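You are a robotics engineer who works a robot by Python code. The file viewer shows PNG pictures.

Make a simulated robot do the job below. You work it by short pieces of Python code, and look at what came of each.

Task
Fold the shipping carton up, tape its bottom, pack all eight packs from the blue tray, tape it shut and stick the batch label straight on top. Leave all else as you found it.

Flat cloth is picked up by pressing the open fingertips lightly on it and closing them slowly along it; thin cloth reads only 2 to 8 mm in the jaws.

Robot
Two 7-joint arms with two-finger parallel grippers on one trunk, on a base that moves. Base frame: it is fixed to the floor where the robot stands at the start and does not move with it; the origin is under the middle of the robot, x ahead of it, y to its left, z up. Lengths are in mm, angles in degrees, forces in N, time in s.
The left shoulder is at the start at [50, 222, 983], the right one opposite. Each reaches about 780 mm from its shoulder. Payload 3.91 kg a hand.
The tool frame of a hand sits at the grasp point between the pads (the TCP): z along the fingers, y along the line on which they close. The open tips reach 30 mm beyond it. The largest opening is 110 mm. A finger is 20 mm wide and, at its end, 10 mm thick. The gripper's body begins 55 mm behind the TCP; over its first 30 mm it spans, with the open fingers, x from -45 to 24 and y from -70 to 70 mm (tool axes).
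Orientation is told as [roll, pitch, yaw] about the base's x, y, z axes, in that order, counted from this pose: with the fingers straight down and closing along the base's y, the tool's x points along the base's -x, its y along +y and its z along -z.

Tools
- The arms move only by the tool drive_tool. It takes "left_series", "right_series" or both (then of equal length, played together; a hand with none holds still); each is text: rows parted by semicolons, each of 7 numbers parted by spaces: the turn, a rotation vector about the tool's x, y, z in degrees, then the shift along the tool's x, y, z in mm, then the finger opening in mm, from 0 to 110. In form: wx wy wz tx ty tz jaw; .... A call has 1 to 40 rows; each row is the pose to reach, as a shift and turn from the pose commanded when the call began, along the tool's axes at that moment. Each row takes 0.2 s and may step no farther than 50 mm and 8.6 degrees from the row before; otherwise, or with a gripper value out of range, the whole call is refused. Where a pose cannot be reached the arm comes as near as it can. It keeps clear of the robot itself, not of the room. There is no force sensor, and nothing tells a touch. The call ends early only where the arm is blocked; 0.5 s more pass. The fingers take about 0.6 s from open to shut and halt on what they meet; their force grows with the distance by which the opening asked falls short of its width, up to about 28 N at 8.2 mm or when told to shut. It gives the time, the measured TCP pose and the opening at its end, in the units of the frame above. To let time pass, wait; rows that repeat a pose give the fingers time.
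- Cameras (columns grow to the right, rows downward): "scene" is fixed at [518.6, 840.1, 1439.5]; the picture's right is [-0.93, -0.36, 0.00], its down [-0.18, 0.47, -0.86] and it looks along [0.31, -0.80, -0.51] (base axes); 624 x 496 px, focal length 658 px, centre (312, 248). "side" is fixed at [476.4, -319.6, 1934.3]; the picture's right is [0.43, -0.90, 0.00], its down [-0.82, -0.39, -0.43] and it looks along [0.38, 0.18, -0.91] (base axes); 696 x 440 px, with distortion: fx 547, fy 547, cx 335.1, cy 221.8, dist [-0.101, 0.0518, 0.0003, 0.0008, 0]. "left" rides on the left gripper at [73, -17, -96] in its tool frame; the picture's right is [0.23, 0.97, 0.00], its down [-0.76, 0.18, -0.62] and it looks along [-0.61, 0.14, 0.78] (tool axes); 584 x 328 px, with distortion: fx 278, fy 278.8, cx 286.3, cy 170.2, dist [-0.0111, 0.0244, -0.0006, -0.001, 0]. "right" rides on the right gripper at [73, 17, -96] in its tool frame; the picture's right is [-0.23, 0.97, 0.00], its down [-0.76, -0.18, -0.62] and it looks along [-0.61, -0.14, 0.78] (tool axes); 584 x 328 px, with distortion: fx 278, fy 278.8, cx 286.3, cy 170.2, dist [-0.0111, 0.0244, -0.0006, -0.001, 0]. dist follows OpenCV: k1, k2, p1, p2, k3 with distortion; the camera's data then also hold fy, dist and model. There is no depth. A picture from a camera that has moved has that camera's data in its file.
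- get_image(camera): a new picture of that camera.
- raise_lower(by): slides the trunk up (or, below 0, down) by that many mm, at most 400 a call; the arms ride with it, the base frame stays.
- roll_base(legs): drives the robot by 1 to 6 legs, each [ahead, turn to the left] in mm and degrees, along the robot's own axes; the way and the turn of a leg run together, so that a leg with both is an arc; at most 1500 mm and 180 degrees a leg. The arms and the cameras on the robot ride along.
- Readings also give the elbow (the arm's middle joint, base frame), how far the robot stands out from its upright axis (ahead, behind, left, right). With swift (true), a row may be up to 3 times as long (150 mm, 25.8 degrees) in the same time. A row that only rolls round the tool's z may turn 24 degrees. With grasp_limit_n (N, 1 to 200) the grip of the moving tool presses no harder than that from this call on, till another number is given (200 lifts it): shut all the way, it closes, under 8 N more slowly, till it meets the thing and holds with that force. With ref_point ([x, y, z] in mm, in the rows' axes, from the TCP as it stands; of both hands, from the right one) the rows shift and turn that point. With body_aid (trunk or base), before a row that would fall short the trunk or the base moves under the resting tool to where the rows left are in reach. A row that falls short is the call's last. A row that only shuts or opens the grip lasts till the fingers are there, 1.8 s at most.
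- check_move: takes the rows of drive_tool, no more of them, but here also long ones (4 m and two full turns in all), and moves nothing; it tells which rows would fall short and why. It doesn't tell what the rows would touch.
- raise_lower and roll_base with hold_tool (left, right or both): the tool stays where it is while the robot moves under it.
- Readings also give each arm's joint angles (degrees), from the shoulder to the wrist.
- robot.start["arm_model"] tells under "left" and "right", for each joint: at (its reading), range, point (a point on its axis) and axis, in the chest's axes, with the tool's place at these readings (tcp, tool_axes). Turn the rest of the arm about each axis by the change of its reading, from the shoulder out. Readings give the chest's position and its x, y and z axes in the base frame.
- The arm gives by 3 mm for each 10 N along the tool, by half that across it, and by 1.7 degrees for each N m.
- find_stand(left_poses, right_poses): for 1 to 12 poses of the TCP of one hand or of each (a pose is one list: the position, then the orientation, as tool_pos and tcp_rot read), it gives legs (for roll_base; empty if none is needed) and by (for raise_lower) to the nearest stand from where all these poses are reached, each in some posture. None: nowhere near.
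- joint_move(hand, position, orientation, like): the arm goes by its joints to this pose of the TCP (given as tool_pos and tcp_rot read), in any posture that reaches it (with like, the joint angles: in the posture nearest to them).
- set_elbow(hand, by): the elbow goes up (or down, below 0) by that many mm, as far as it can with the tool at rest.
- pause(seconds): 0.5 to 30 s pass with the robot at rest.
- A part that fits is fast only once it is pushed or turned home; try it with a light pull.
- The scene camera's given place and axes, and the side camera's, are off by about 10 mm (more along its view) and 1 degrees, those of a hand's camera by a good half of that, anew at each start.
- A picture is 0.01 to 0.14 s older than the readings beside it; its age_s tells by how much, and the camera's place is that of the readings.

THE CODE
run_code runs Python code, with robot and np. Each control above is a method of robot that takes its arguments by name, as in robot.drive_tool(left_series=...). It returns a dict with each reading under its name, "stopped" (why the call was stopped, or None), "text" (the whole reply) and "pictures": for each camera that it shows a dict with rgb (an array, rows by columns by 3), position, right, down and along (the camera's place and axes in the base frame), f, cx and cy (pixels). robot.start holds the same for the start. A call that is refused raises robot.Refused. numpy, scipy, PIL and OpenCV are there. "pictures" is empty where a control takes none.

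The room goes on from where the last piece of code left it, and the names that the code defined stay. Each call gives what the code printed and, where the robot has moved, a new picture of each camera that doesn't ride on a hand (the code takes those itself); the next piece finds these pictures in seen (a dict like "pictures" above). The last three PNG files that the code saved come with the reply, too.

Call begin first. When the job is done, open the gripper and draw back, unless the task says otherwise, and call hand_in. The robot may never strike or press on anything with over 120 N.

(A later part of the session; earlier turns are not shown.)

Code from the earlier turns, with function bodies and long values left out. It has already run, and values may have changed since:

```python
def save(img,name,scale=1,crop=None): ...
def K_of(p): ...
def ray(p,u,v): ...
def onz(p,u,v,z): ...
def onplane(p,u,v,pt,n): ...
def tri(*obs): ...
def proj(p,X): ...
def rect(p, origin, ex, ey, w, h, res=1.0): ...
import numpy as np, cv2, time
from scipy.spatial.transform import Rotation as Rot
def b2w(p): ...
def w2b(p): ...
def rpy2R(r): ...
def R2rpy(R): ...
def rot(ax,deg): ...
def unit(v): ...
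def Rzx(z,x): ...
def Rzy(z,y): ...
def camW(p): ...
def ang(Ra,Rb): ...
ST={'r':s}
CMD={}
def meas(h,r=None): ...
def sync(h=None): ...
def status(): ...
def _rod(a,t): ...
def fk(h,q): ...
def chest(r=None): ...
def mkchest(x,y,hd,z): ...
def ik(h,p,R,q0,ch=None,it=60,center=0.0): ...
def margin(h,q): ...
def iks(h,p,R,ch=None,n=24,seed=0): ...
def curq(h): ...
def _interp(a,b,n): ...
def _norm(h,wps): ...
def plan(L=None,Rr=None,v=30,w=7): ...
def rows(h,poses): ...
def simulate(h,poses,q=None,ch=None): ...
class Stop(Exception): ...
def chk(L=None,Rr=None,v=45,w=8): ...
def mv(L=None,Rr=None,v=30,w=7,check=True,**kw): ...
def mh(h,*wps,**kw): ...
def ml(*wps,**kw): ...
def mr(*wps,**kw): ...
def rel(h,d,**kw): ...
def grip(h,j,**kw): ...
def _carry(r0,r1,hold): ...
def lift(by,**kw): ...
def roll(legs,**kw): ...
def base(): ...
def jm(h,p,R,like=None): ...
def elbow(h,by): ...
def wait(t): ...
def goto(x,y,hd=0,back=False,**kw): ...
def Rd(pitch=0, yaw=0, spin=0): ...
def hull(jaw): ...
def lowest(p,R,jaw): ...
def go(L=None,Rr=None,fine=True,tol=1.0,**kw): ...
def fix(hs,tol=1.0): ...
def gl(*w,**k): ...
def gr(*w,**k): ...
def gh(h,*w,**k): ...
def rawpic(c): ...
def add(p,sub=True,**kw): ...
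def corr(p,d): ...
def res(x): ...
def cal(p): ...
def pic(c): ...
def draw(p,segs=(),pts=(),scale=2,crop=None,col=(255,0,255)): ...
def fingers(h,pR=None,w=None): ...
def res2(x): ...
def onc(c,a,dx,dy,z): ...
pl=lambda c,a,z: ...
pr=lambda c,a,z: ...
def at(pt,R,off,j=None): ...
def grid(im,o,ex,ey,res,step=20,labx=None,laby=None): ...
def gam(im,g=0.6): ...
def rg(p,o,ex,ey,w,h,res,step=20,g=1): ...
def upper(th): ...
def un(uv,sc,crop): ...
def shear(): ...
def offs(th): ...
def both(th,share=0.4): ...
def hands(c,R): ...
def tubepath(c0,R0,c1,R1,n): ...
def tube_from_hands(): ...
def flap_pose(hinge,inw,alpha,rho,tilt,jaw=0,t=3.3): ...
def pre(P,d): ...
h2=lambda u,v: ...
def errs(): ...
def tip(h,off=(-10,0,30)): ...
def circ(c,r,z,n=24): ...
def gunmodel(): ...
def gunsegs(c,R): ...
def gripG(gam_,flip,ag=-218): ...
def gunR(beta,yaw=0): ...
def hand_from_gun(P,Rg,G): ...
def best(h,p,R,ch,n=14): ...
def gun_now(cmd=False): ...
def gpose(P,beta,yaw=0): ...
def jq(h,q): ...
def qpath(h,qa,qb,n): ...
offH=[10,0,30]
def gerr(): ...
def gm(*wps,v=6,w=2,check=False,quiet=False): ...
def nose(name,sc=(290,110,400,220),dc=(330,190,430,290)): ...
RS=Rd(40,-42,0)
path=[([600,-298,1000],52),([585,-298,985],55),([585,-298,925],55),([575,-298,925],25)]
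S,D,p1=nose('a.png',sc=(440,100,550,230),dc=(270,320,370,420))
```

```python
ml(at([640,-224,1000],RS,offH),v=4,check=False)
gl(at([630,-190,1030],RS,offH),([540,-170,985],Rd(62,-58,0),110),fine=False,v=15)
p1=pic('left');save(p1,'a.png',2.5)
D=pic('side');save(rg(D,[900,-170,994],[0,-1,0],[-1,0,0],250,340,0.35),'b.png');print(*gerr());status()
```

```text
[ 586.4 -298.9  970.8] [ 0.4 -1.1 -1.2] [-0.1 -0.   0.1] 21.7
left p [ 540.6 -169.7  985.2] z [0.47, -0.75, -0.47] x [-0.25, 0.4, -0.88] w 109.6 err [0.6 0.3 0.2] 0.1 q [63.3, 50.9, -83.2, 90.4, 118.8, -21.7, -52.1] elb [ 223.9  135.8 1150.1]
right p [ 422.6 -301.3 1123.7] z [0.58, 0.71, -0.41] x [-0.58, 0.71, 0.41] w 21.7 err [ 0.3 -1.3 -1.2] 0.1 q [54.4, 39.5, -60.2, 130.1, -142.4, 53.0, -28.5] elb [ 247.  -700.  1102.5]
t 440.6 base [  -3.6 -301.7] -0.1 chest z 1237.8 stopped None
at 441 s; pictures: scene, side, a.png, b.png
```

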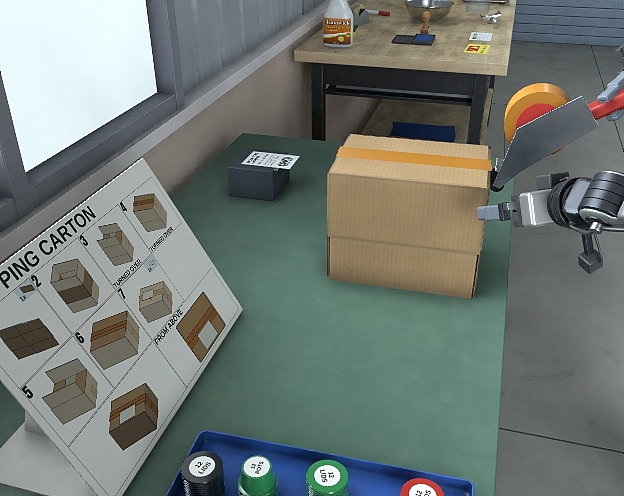

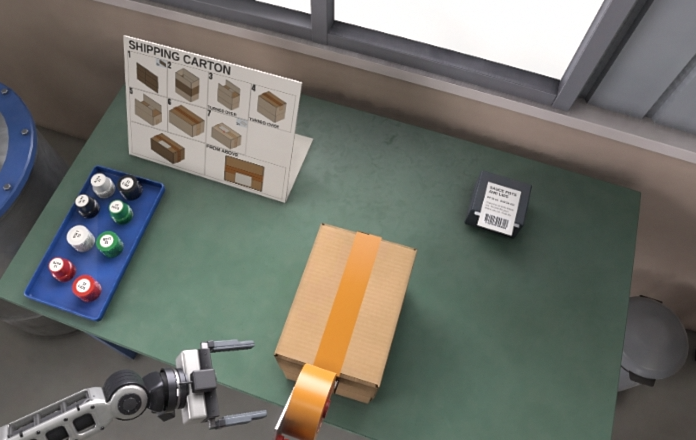

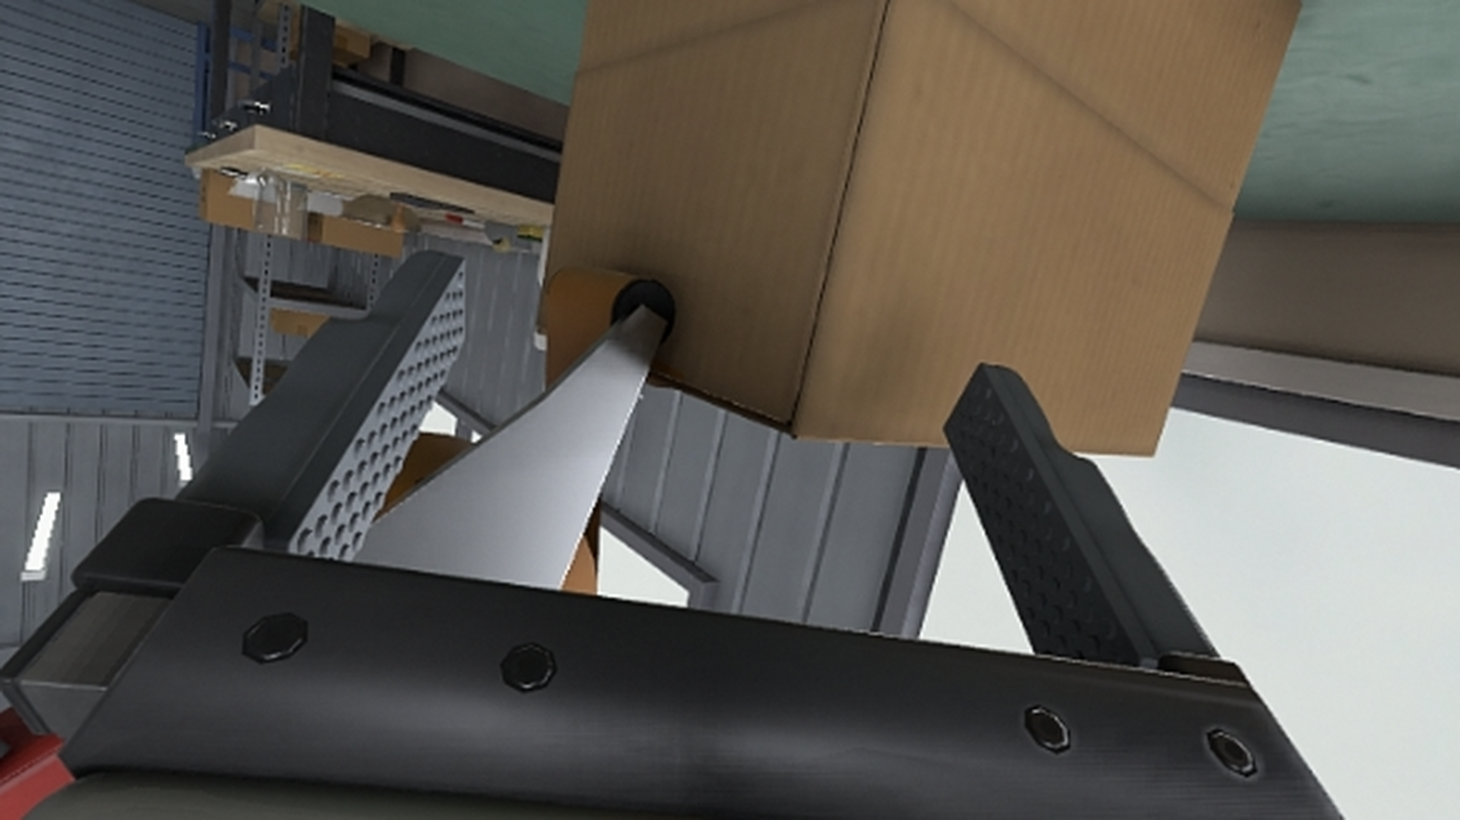

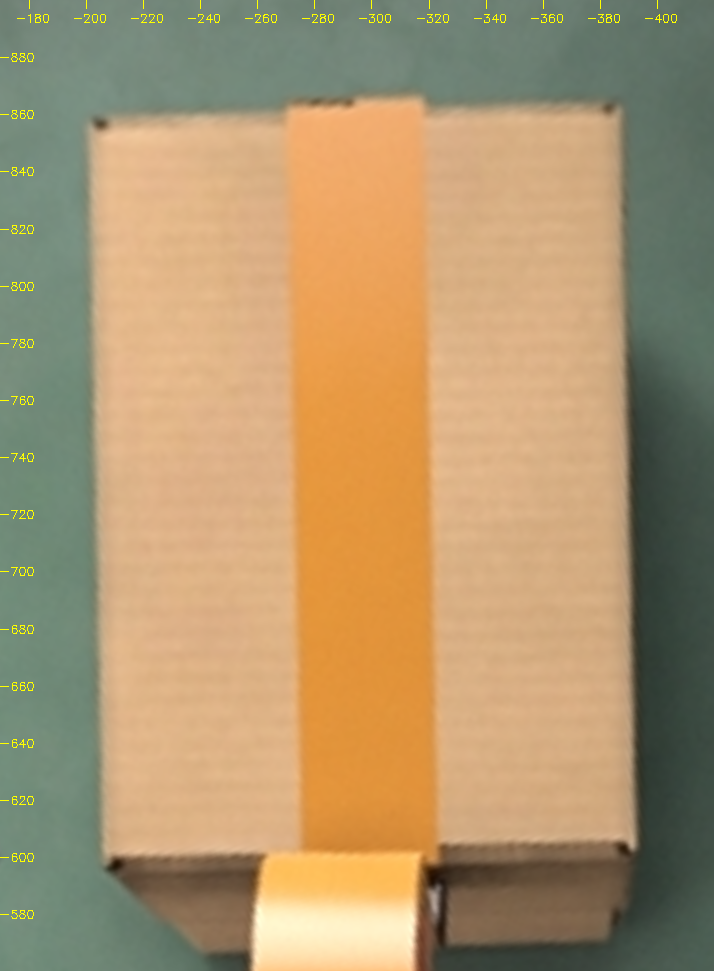

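```python
RS=Rd(50,-55,0)
gl(([560,-150,1060],Rd(55,-55,0),60),at([662,-238,1030],RS,offH,60),at([662,-238,1002],RS,offH,60),v=20)
for z in (996,993,991,989,988):
    ml(at([662,-238,z],RS,offH),v=4,check=False);print(z,tip('left',offH),np.degrees(Rot.from_matrix(meas('left')[1]@RS.T).as_rotvec()))
    if tip('left',offH)[2]-z>4.8: break
D0_=pic('side')
for x_ in (589,592,594):
    gm(([x_,-297.8,971],55,1.2),v=2)
S,D,p1=nose('a.png',sc=(440,100,550,230),dc=(270,320,370,420));save(p1,'b.png',2)
save(np.hstack([rg(d,[900,-170,994],[0,-1,0],[-1,0,0],250,340,0.5) for d in (D0_,D)]),'c.png')
```

```text
996 [ 661.9 -238.1  996.2] [-0.1 -0.2  0.3]
993 [ 661.6 -238.7  994.4] [-0.4 -0.2 -0.1]
991 [ 662.2 -238.6  994.3] [-0.4 -0.3  0.2]
989 [ 662.1 -238.3  994.3] [-0.5 -0.5  0.1]
[ 589.  -297.8  971. ] 55 [ 588.2 -299.4  970.4] [-0.8 -1.6 -0.6] [-0.2  0.1  0.2] 21.7
[ 592.  -297.8  971. ] 55 [ 589.1 -299.7  967.6] [-2.9 -1.9 -3.4] [-0.3  0.4  0.1] 21.7
[ 594.  -297.8  971. ] 55 [ 591.9 -299.5  968.3] [-2.1 -1.7 -2.7] [-0.3  0.4  0.1] 21.7
at 448 s; pictures: scene, side, a.png, b.png, c.png
```

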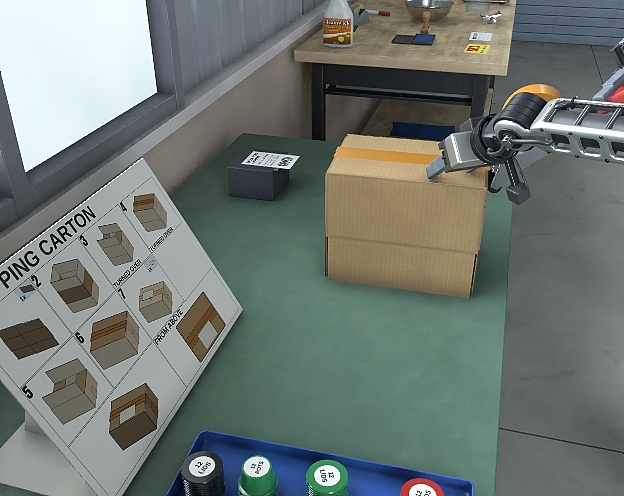

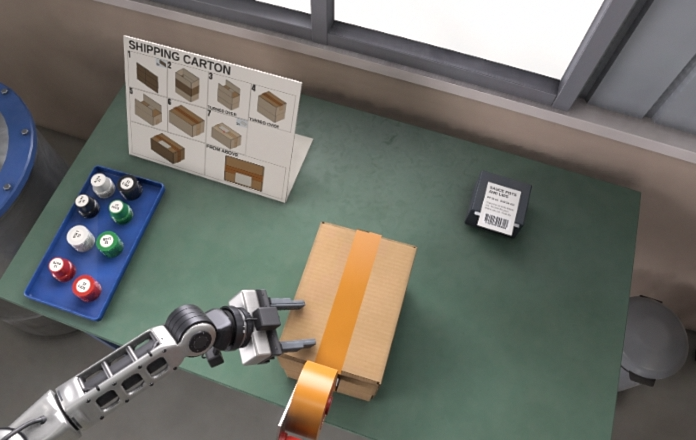

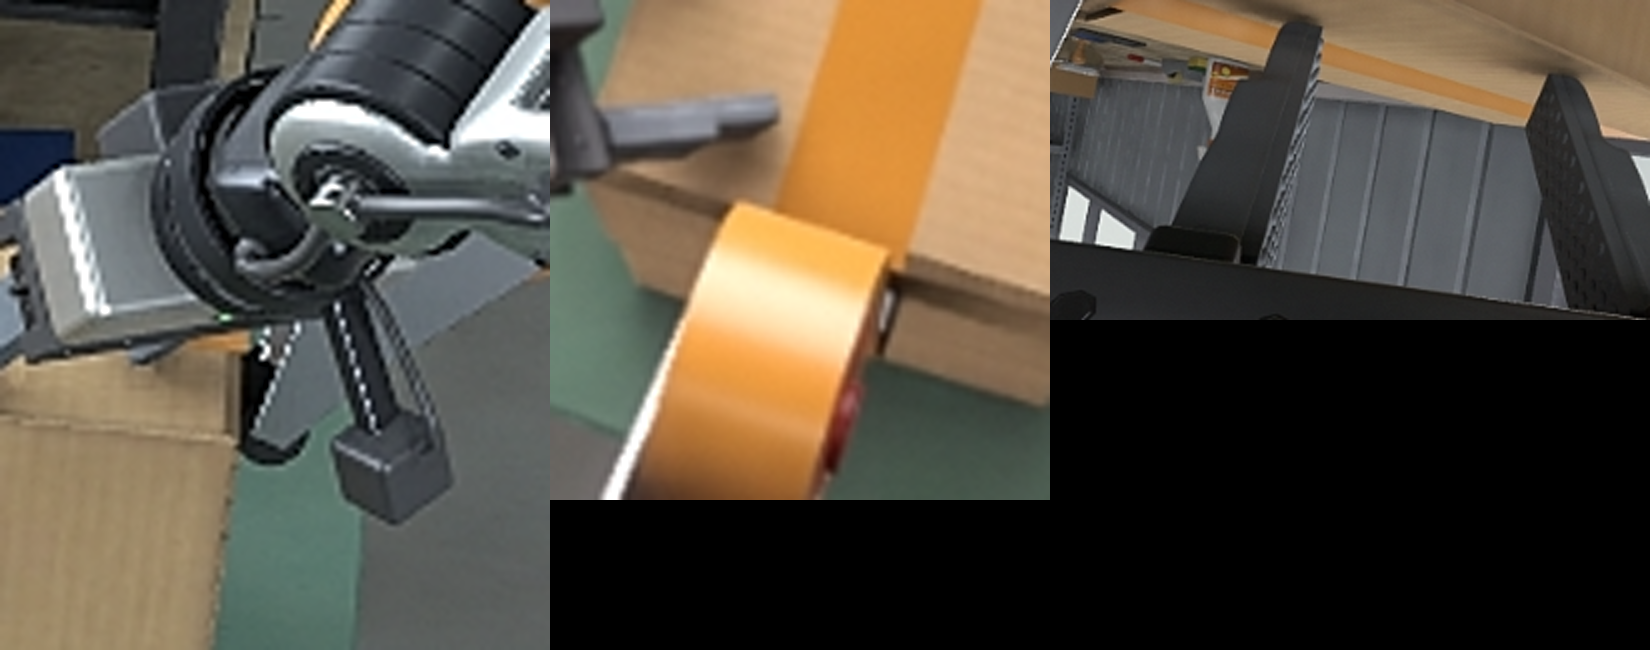

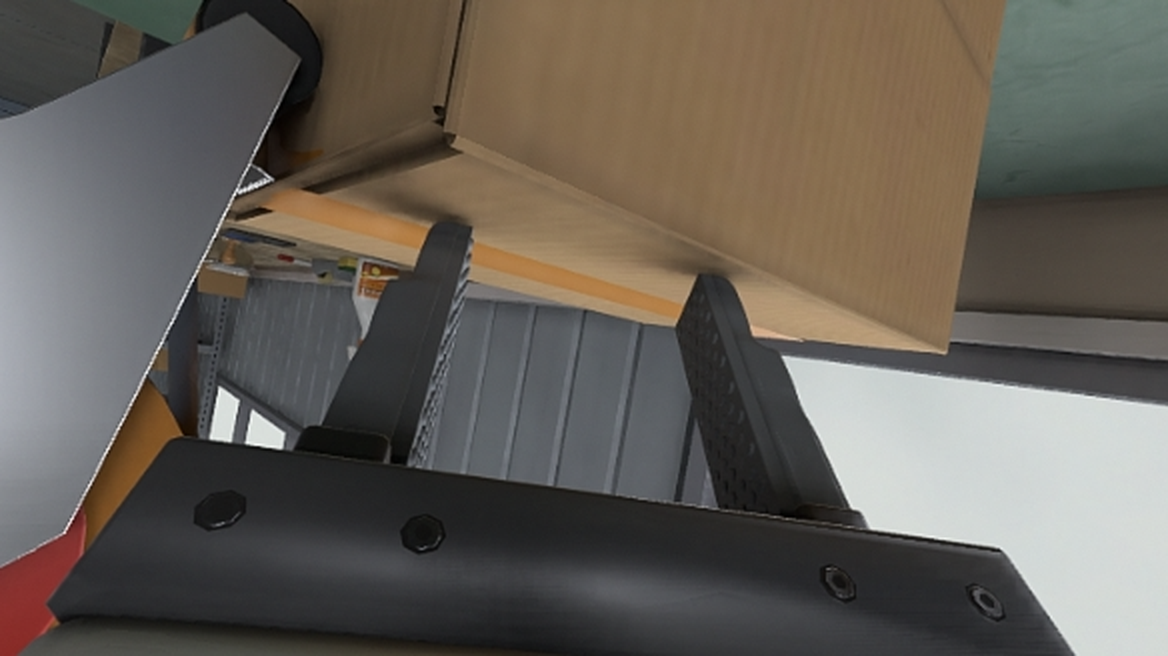

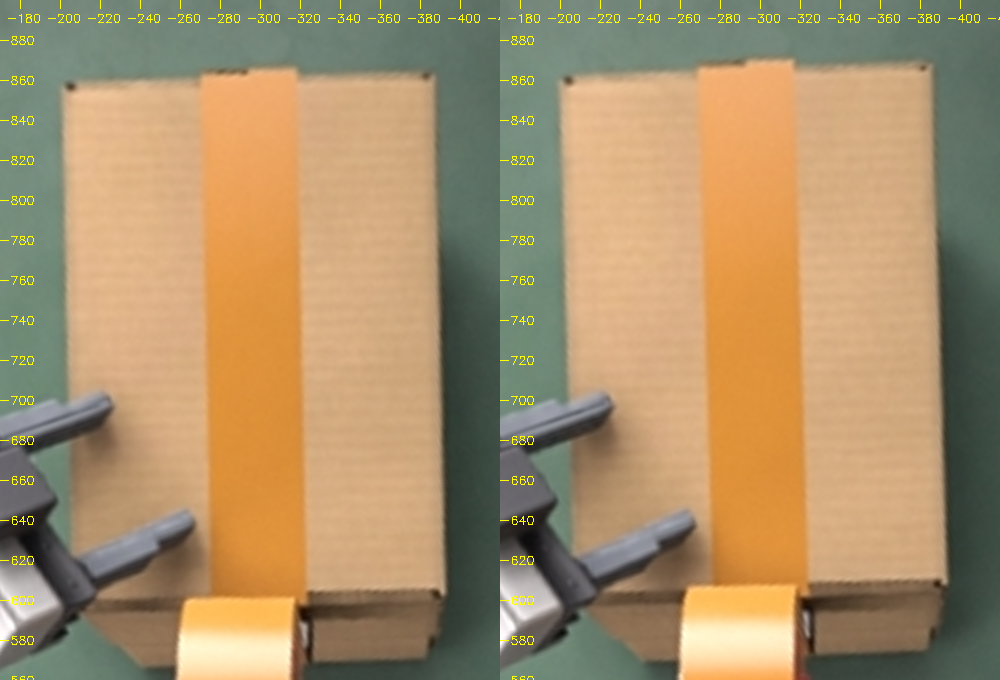

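```python
def lerr():
    p,R=meas('left');return p-CMD['left'][0],np.degrees(Rot.from_matrix(R@CMD['left'][1].T).as_rotvec())
def boxfar():
    D=pic('side');im=rect(D,[890,-230,994],[0,-1,0],[-1,0,0],20,50,0.25).astype(float);g=(im[...,0]-im[...,1]).mean(1)
    k=np.argmax(g>(g[:20].mean()+g[-20:].mean())/2);im=rect(D,[890,-345,994],[0,-1,0],[-1,0,0],20,50,0.25).astype(float);g=(im[...,0]-im[...,1]).mean(1)
    k2=np.argmax(g>(g[:20].mean()+g[-20:].mean())/2);return 890-k*0.25,890-k2*0.25
print(boxfar(),lerr(),gerr(),errs()['right'])
wait(2);print(boxfar(),lerr(),gerr(),errs()['right'])
for dx in (-3,-6,-9):
    ml(at([662+dx,-238,989],RS,offH),v=2,check=False);print(dx,boxfar(),lerr(),gerr(),errs()['right'])
```

```text
(np.float64(863.5), np.float64(867.75)) (array([-0.2, -0.2,  5. ]), array([-0.6, -0.5,  0.1])) (array([ 591.9, -299.5,  968.3]), array([-2.1, -1.7, -2.7]), array([-0.3,  0.4,  0.1]), 21.7) [-1.  -1.3 -1.5]
(np.float64(863.5), np.float64(867.75)) (array([-0.2, -0.2,  5. ]), array([-0.6, -0.5,  0.1])) (array([ 591.9, -299.5,  968.5]), array([-2.1, -1.7, -2.5]), array([-0.3,  0.4,  0.1]), 21.7) [-1.  -1.3 -1.3]
-3 (np.float64(863.5), np.float64(867.75)) (array([-1.3, -1. ,  4.5]), array([-0.6, -0.5,  0.1])) (array([ 591.6, -299.3,  968.1]), array([-2.4, -1.5, -2.9]), array([-0.3,  0.5,  0.2]), 21.7) [-1.  -1.3 -1.3]
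-6 (np.float64(863.5), np.float64(868.0)) (array([-0.7,  0.4,  4.5]), array([-0.6, -0.5,  0.1])) (array([ 591.5, -299.3,  968.1]), array([-2.5, -1.5, -2.9]), array([-0.3,  0.5,  0.2]), 21.7) [-1.1 -1.3 -1.3]
-9 (np.float64(863.5), np.float64(867.75)) (array([-1. ,  0.4,  4.3]), array([-0.6, -0.6,  0.1])) (array([ 591.6, -299.3,  968.1]), array([-2.4, -1.5, -2.9]), array([-0.3,  0.5,  0.2]), 21.7) [-1.  -1.3 -1.3]
at 453 s; pictures: scene, side
```

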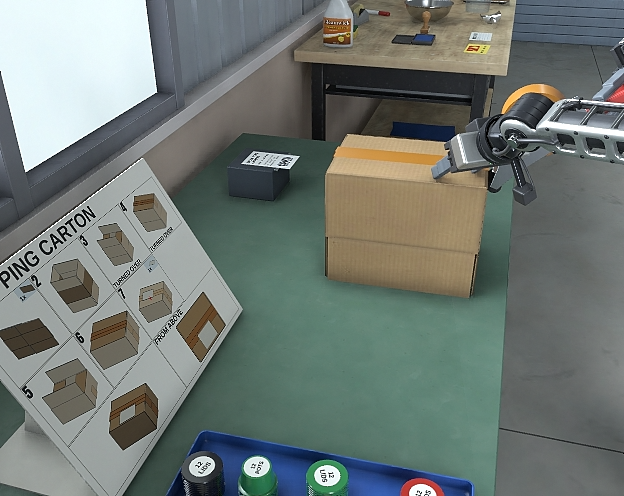

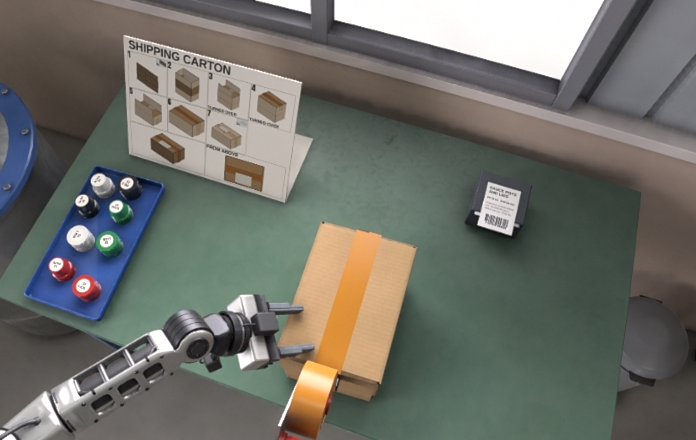

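```python
for dx in (-7,-5,-3,0):
    ml(at([662+dx,-238,989],RS,offH),v=2,check=False);print(dx,boxfar(),lerr(),gerr(),errs()['right'])
```

```text
-7 (np.float64(863.5), np.float64(867.75)) (array([0.8, 0.4, 5.2]), array([-0.5, -0.5,  0.1])) (array([ 591.6, -299.3,  968.1]), array([-2.4, -1.5, -2.9]), array([-0.3,  0.5,  0.2]), 21.7) [-1.  -1.3 -1.3]
-5 (np.float64(864.0), np.float64(868.25)) (array([ 0.5, -0.4,  5. ]), array([-0.5, -0.5,  0.1])) (array([ 591.8, -299.4,  968.1]), array([-2.2, -1.6, -2.9]), array([-0.3,  0.5,  0.2]), 21.7) [-0.8 -1.3 -1.3]
-3 (np.float64(864.0), np.float64(868.25)) (array([-0. , -1.2,  4.8]), array([-0.5, -0.5, -0. ])) (array([ 592. , -299.5,  968.5]), array([-2. , -1.7, -2.5]), array([-0.3,  0.4,  0.1]), 21.7) [-0.9 -1.3 -1.3]
0 (np.float64(864.0), np.float64(868.25)) (array([-2.4, -0.7,  3.7]), array([-0.6, -0.5,  0.1])) (array([ 592.2, -299.5,  968.7]), array([-1.8, -1.7, -2.3]), array([-0.2,  0.3,  0.1]), 21.7) [-0.9 -1.3 -1.3]
at 455 s; pictures: scene, side
```

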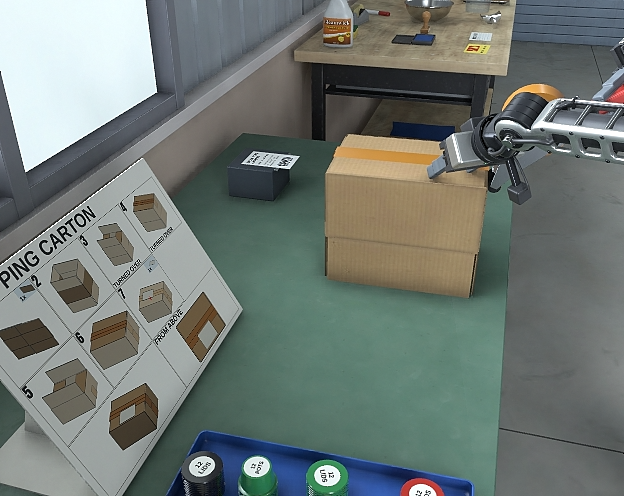

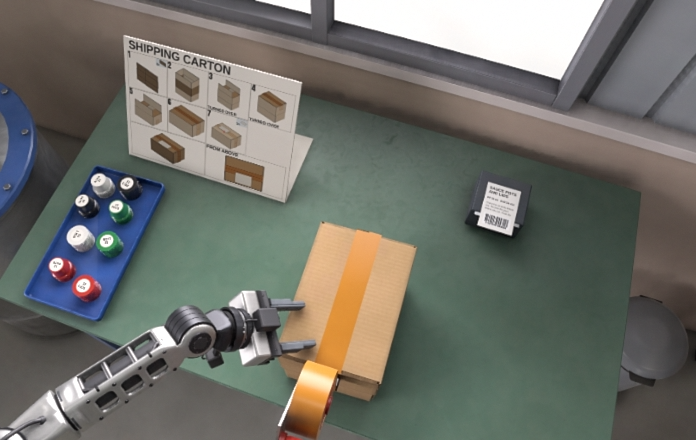

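```python
ml(at([662,-238,985.5],RS,offH),v=2,check=False);print(boxfar(),lerr(),tip('left',offH))
for x_ in (596,598):
    gm(([x_,-297.8,971],55,1.2),v=2);print(boxfar(),lerr(),errs()['right'])
print(ST['r']['text'])
S=pic('scene');save(draw(S,scale=5,crop=(310,110,560,310)),'a.png')
```

```text
(np.float64(864.0), np.float64(868.25)) (array([0. , 0.3, 8. ]), array([-0.8, -0.7,  0.2])) [ 662.4 -238.1  993.8]
[ 596.  -297.8  971. ] 55 [ 591.8 -300.7  966.8] [-4.2 -2.9 -4.2] [-0.2  0.7  0.1] 21.7
(np.float64(863.75), np.float64(868.25)) (array([-0.1,  0.3,  8. ]), array([-0.8, -0.7,  0.2])) [-2.4 -2.6 -2.2]
[ 598.  -297.8  971. ] 55 [ 591.7 -299.7  967.4] [-6.3 -1.9 -3.6] [-0.1  0.9  0.4] 21.7
(np.float64(864.0), np.float64(868.25)) (array([-0.2,  0.3,  8. ]), array([-0.8, -0.7,  0.2])) [-3.7 -2.7 -0.9]
time: 456.9
left_tool_pos: [672.2, -154.7, 1020.4]
left_tcp_rot: [0.2, -51.1, -49.0]
left_width: 59.8
left_joint angles: [78.6, 26.0, -88.3, 58.0, 112.8, -36.7, -39.3]
left_elbow: [310.1, 67.4, 1181.0]
right_tool_pos: [460.3, -259.4, 1123.0]
right_tcp_rot: [62.9, 24.5, -43.6]
right_width: 21.7
right_joint angles: [55.8, 40.6, -60.4, 127.5, -137.2, 50.1, -31.8]
right_elbow: [317.1, -674.9, 1111.7]
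right joints allow a turn about the tool's z of: [200.0, -190.0]
trunk travel left (down, up): [-479.0, 3.0]
robot x, y, heading: [28.0, -300.4, 5.9]
stands out: [706.0, 293.0, 397.0, 472.0]
chest position: [25.5, -300.4, 1236.5]
chest axes: [[0.9945, 0.1045, 0.0012], [-0.1045, 0.9945, 0.0002], [-0.0012, -0.0003, 1.0]]
at 457 s; pictures: scene, side, a.png
```

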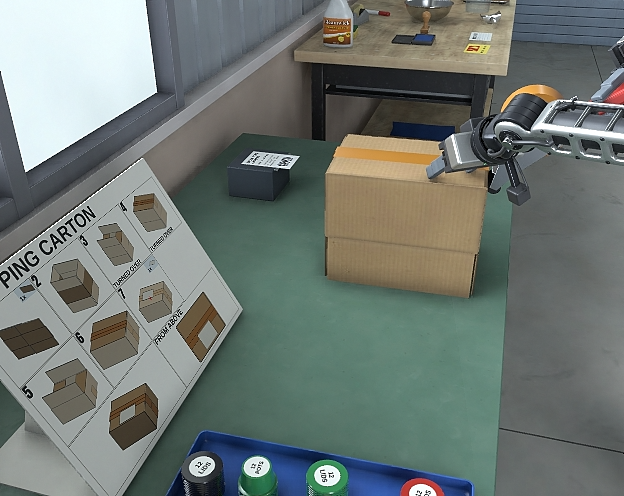

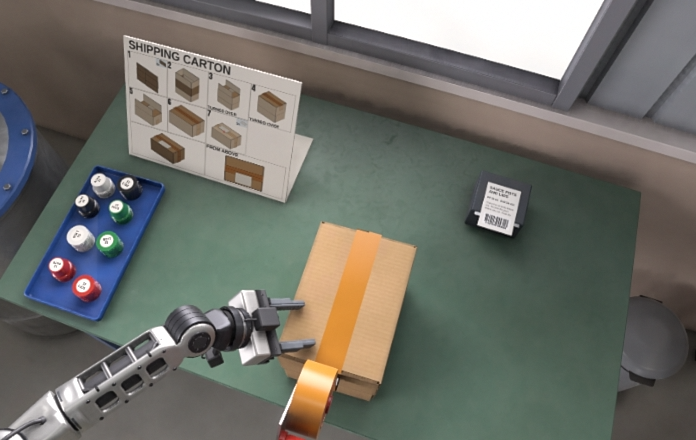

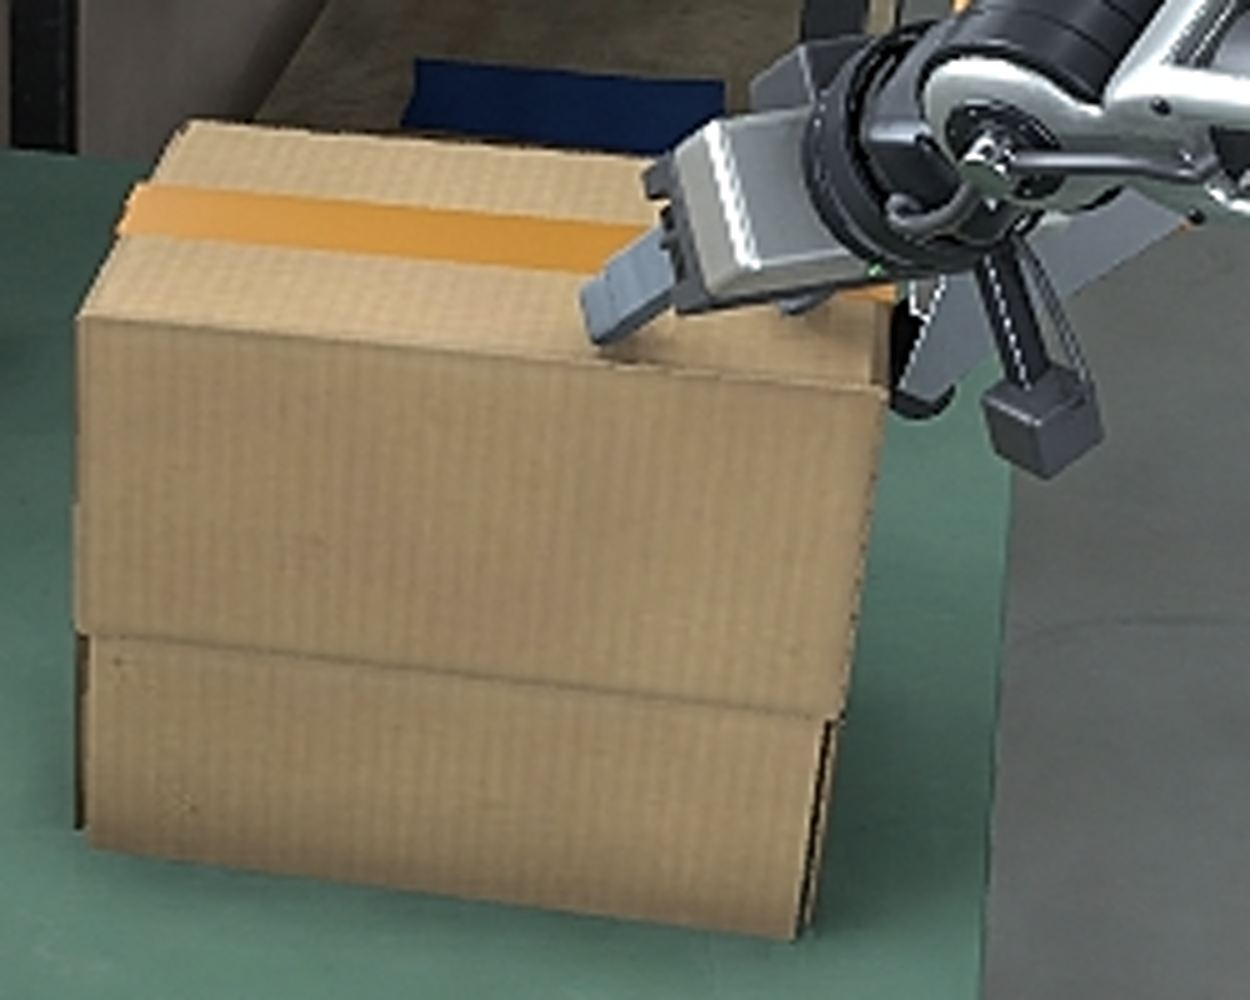

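```python
for z in (960,948,934):
    gm(([599.5,-297.3,z],55,1.3),v=3,check=True);print(boxfar())
S,D,p1=nose('a.png',sc=(440,110,550,240),dc=(270,320,370,420));save(p1,'b.png',2);status()
```

```text
[ 599.5 -297.3  960. ] 55 [ 593.7 -299.1  956.6] [-5.8 -1.8 -3.4] [-0.1  0.8  0.1] 21.7
(np.float64(866.0), np.float64(871.0))
[ 599.5 -297.3  948. ] 55 [ 597.8 -298.8  944.6] [-1.7 -1.5 -3.4] [ 0.   0.5 -0. ] 21.7
(np.float64(868.25), np.float64(874.25))
[ 599.5 -297.3  934. ] 55 [ 596.3 -297.9  930.6] [-3.2 -0.6 -3.4] [-0.2  0.6  0.3] 21.7
(np.float64(868.25), np.float64(874.25))
left p [ 652.4 -224.1 1020.4] z [0.45, -0.64, -0.63] x [-0.36, 0.51, -0.78] w 59.8 err [-0.1  0.3  8. ] 1.1 q [78.6, 26.0, -88.3, 58.0, 112.8, -36.7, -39.3] elb [ 315.4   34.6 1181. ]
right p [ 434.3 -304.1 1085.3] z [0.56, 0.72, -0.41] x [-0.59, 0.69, 0.41] w 21.7 err [-1.6 -0.8 -1.6] 0.7 q [50.6, 40.6, -62.2, 125.4, -142.8, 45.7, -33.1] elb [ 233.5 -706.4 1091.1]
t 460.4 base [  -3.6 -301.7] -0.1 chest z 1236.5 stopped None
at 460 s; pictures: scene, side, a.png, b.png
```

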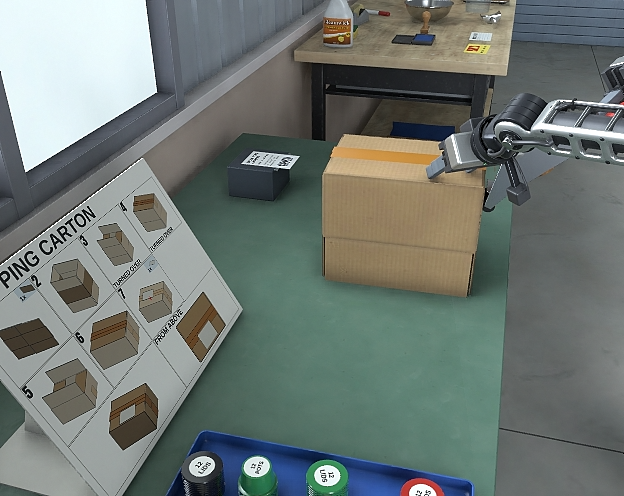

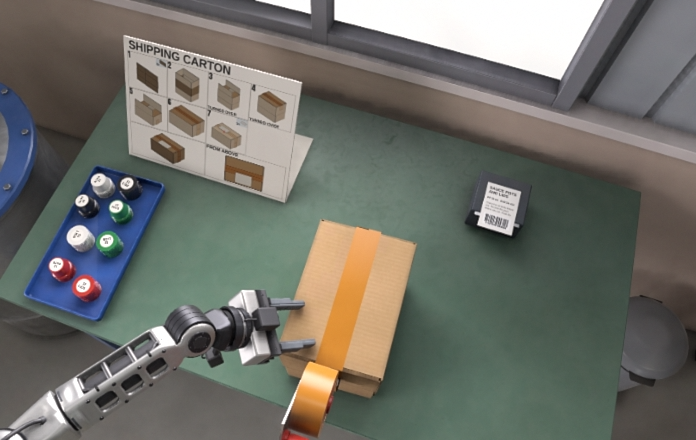

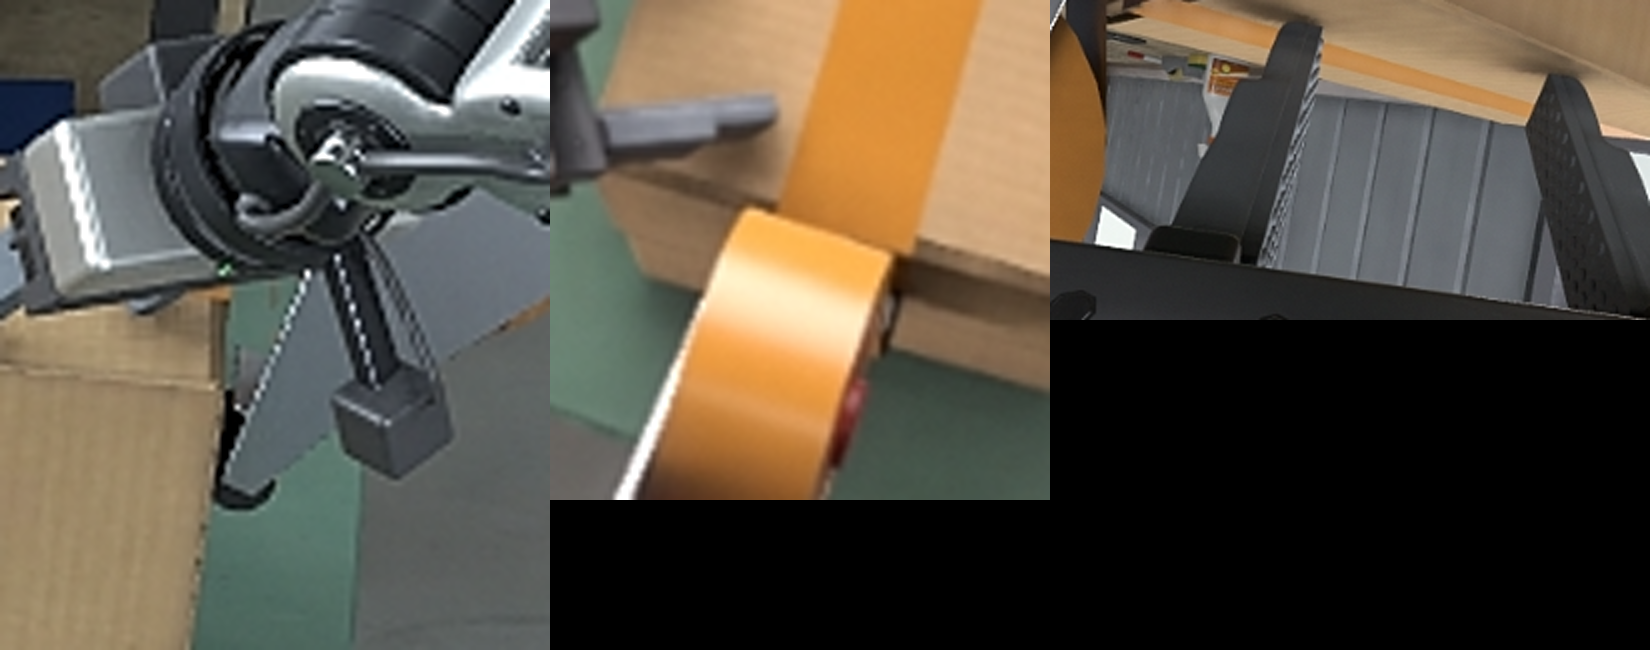

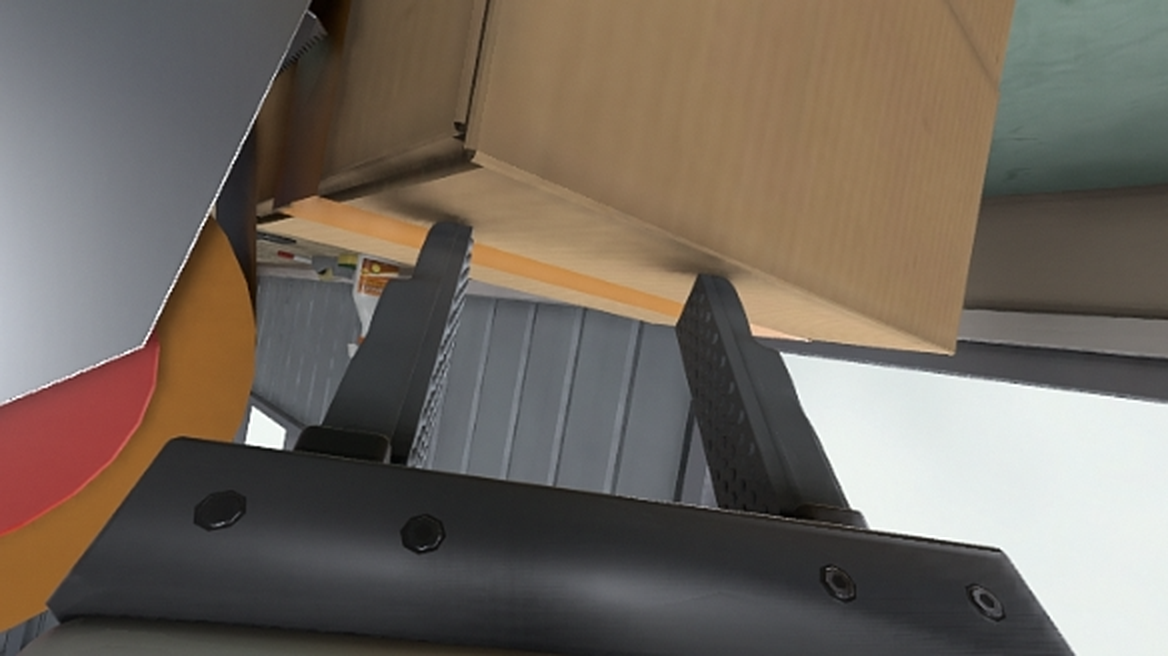

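```python
def bladex(be): b=np.radians(be);return max(12,-12.1*np.sin(b)+26.2*np.cos(b))
XW=608.5
ims=[]
for be in (46,40,34,28):
    gm(([XW-bladex(be)+3.5,-297.3,932.5],be,1.5),v=3,w=2,check=True);print(boxfar())
    ims.append(draw(pic('scene'),scale=6,crop=(460,150,520,230)))
save(np.hstack(ims),'a.png');save(gam(pic('left')['rgb']),'b.png',2)
```

```text
[ 600.  -297.3  932.5] 46 [ 597.6 -298.7  932.3] [-2.4 -1.4 -0.2] [-0.3  0.6  0.4] 21.7
(np.float64(868.5), np.float64(874.25))
[ 599.7 -297.3  932.5] 40 [ 595.6 -299.6  931.8] [-4.2 -2.3 -0.7] [-0.2  0.6  0.1] 21.7
(np.float64(868.25), np.float64(874.25))
[ 597.  -297.3  932.5] 34 [ 592.8 -297.4  932.8] [-4.3 -0.1  0.3] [0.1 0.7 0.4] 21.7
(np.float64(870.75), np.float64(877.25))
[ 594.5 -297.3  932.5] 28 [ 590.1 -297.8  936.5] [-4.4 -0.5  4. ] [-0.3  0.4  0.5] 21.7
(np.float64(873.0), np.float64(879.5))
at 469 s; pictures: scene, side, a.png, b.png
```

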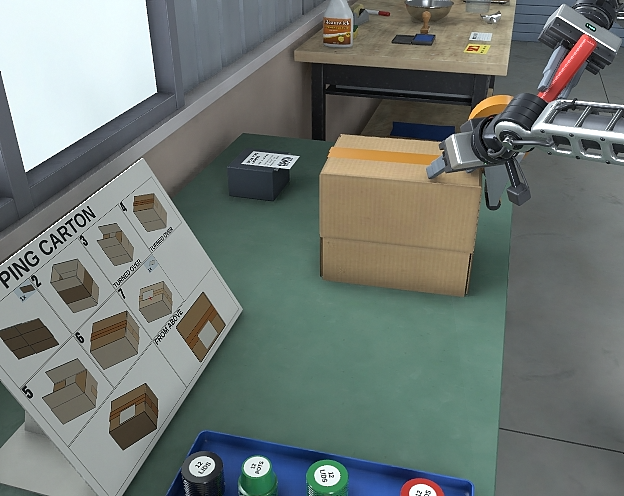

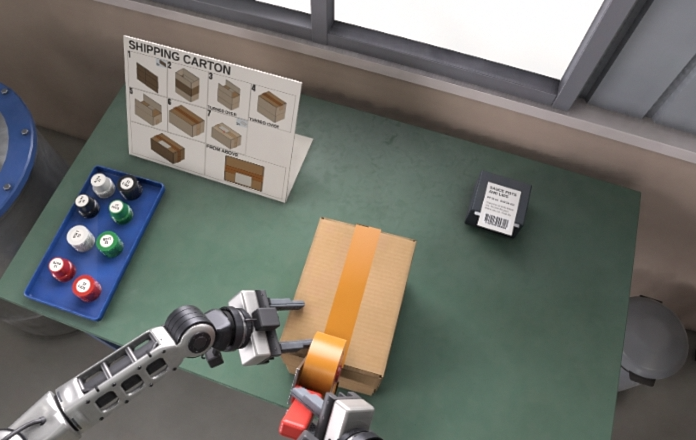

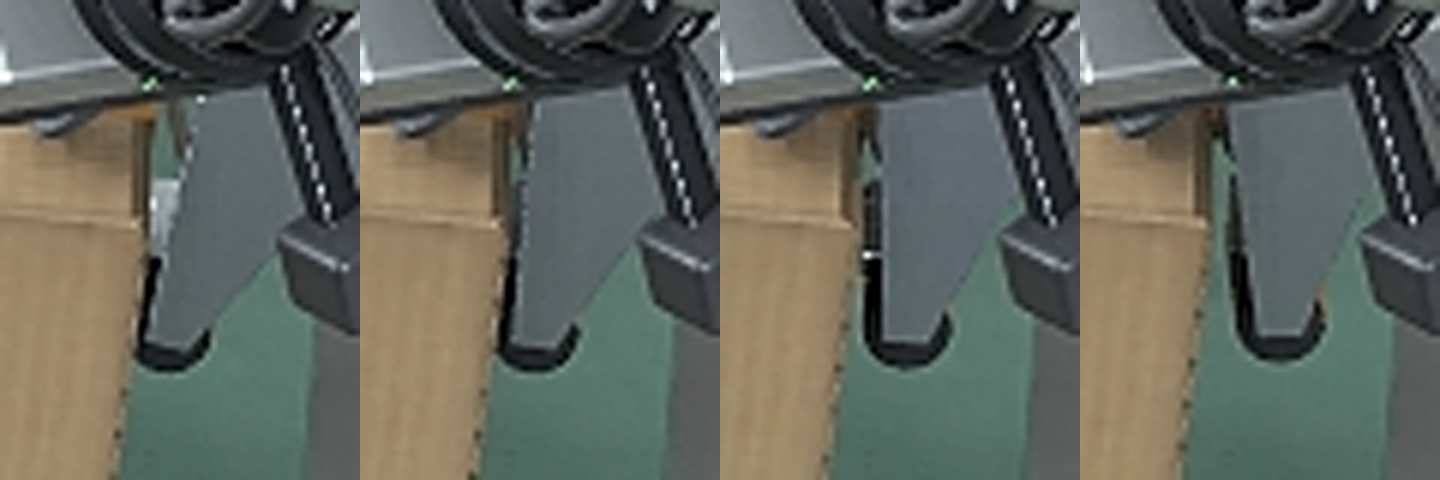

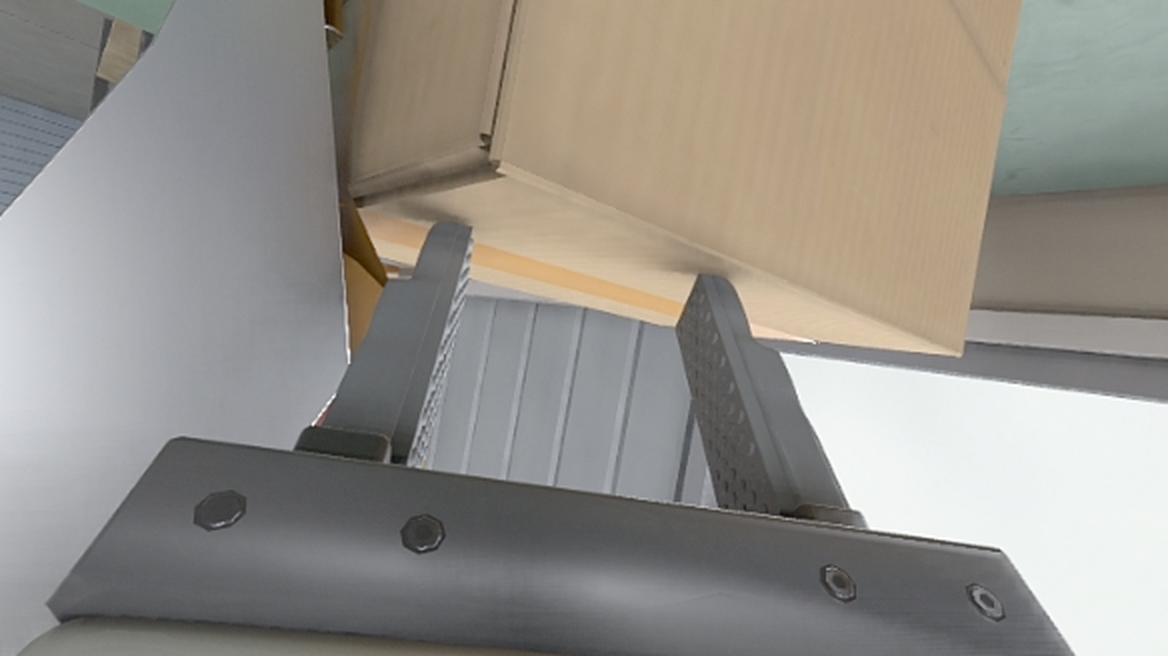

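```python
gm(([582,-297.3,932.5],33,1.5),v=3,w=2);print(boxfar())
ml(at([662,-238,1002],RS,offH),v=4,check=False)
gl(at([640,-190,1040],RS,offH),([560,-165,975],Rd(62,-62,0),110),fine=False,v=15)
p1=pic('left');save(gam(p1['rgb']),'a.png',2.5);save(draw(pic('scene'),scale=8,crop=(450,130,530,230)),'b.png');print(*gerr())
```

```text
[ 582.  -297.3  932.5] 33 [ 586.8 -300.1  934.9] [ 4.8 -2.8  2.4] [ 0.  -1.3 -0.1] 21.7
(np.float64(873.0), np.float64(879.5))
[ 586.3 -299.9  934.3] [ 4.3 -2.6  1.8] [ 0.  -1.1 -0.1] 21.7
at 477 s; pictures: scene, side, a.png, b.png
```

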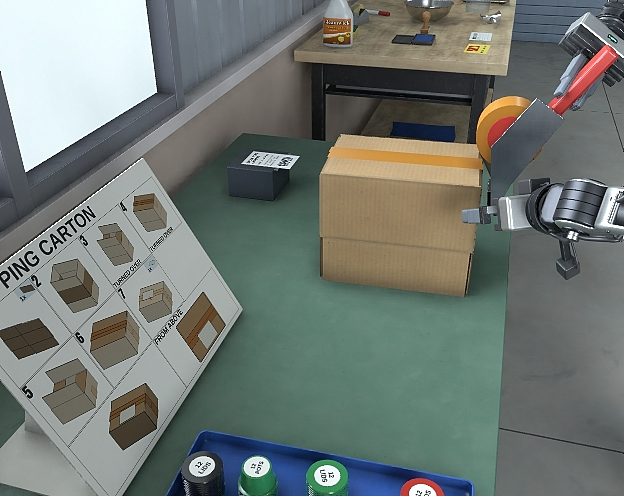

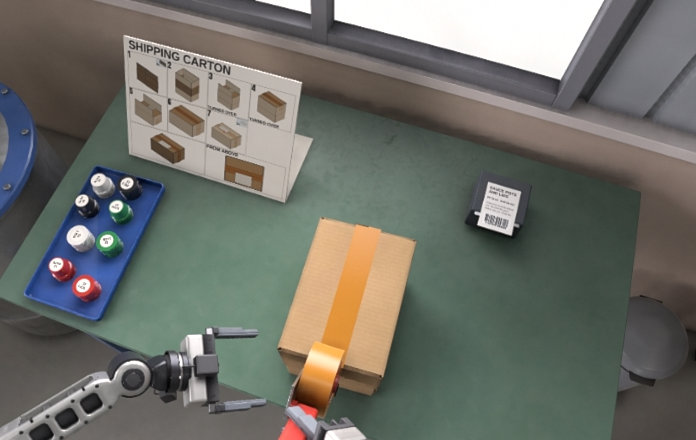

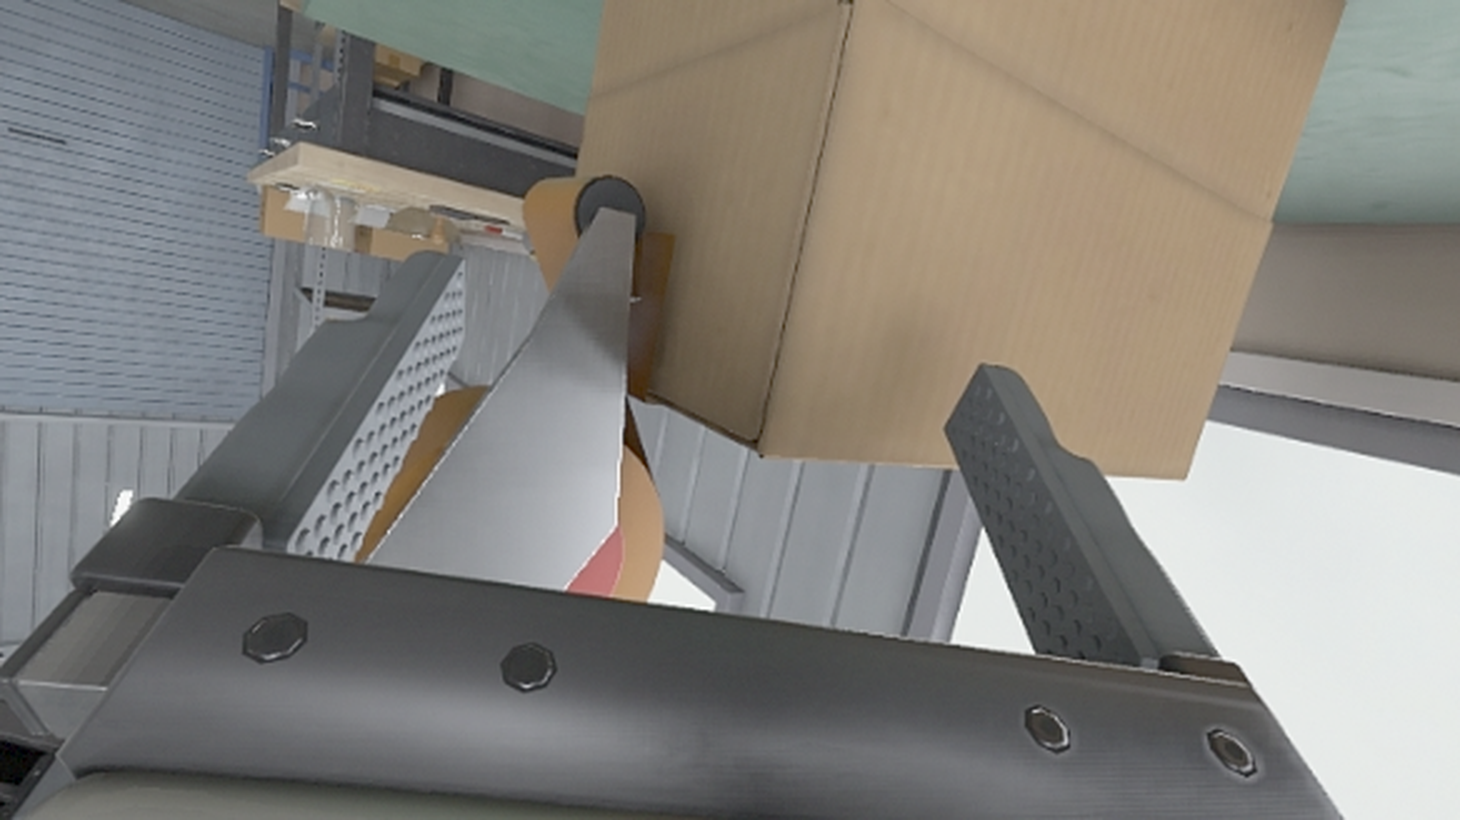

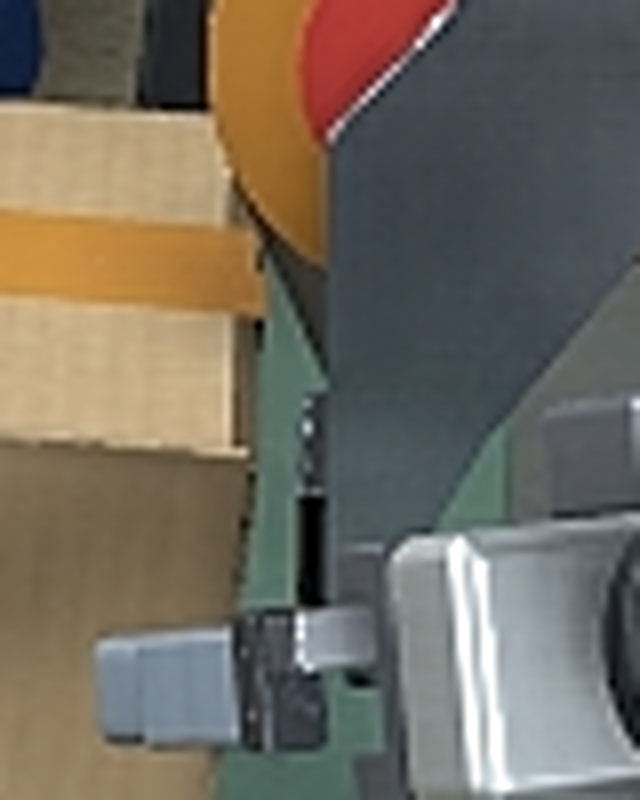

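```python
import inspect
status()
print(gun_now(False) if True else None)
pl=pic('left'); save(pl['rgb'],'l.png',2)
ps=pic('scene'); save(ps['rgb'],'s.png',2)
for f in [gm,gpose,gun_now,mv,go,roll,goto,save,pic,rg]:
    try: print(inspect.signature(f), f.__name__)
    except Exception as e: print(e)
```

```text
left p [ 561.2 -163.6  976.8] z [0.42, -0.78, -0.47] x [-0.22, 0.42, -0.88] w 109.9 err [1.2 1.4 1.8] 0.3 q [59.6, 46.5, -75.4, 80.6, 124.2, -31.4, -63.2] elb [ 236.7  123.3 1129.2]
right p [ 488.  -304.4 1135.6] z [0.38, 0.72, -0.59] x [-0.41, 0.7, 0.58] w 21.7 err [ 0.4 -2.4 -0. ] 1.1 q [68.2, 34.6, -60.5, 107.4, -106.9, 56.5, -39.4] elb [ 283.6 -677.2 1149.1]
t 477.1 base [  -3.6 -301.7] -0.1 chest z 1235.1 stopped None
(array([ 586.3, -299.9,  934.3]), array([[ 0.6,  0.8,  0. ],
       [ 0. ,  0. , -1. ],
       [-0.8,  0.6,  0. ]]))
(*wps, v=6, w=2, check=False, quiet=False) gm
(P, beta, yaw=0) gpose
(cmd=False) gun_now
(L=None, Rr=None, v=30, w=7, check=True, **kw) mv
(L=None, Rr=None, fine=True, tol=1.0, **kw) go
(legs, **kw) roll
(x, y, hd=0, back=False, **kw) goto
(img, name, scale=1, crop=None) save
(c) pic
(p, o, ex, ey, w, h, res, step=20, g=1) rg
at 477 s; pictures: l.png, s.png
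```

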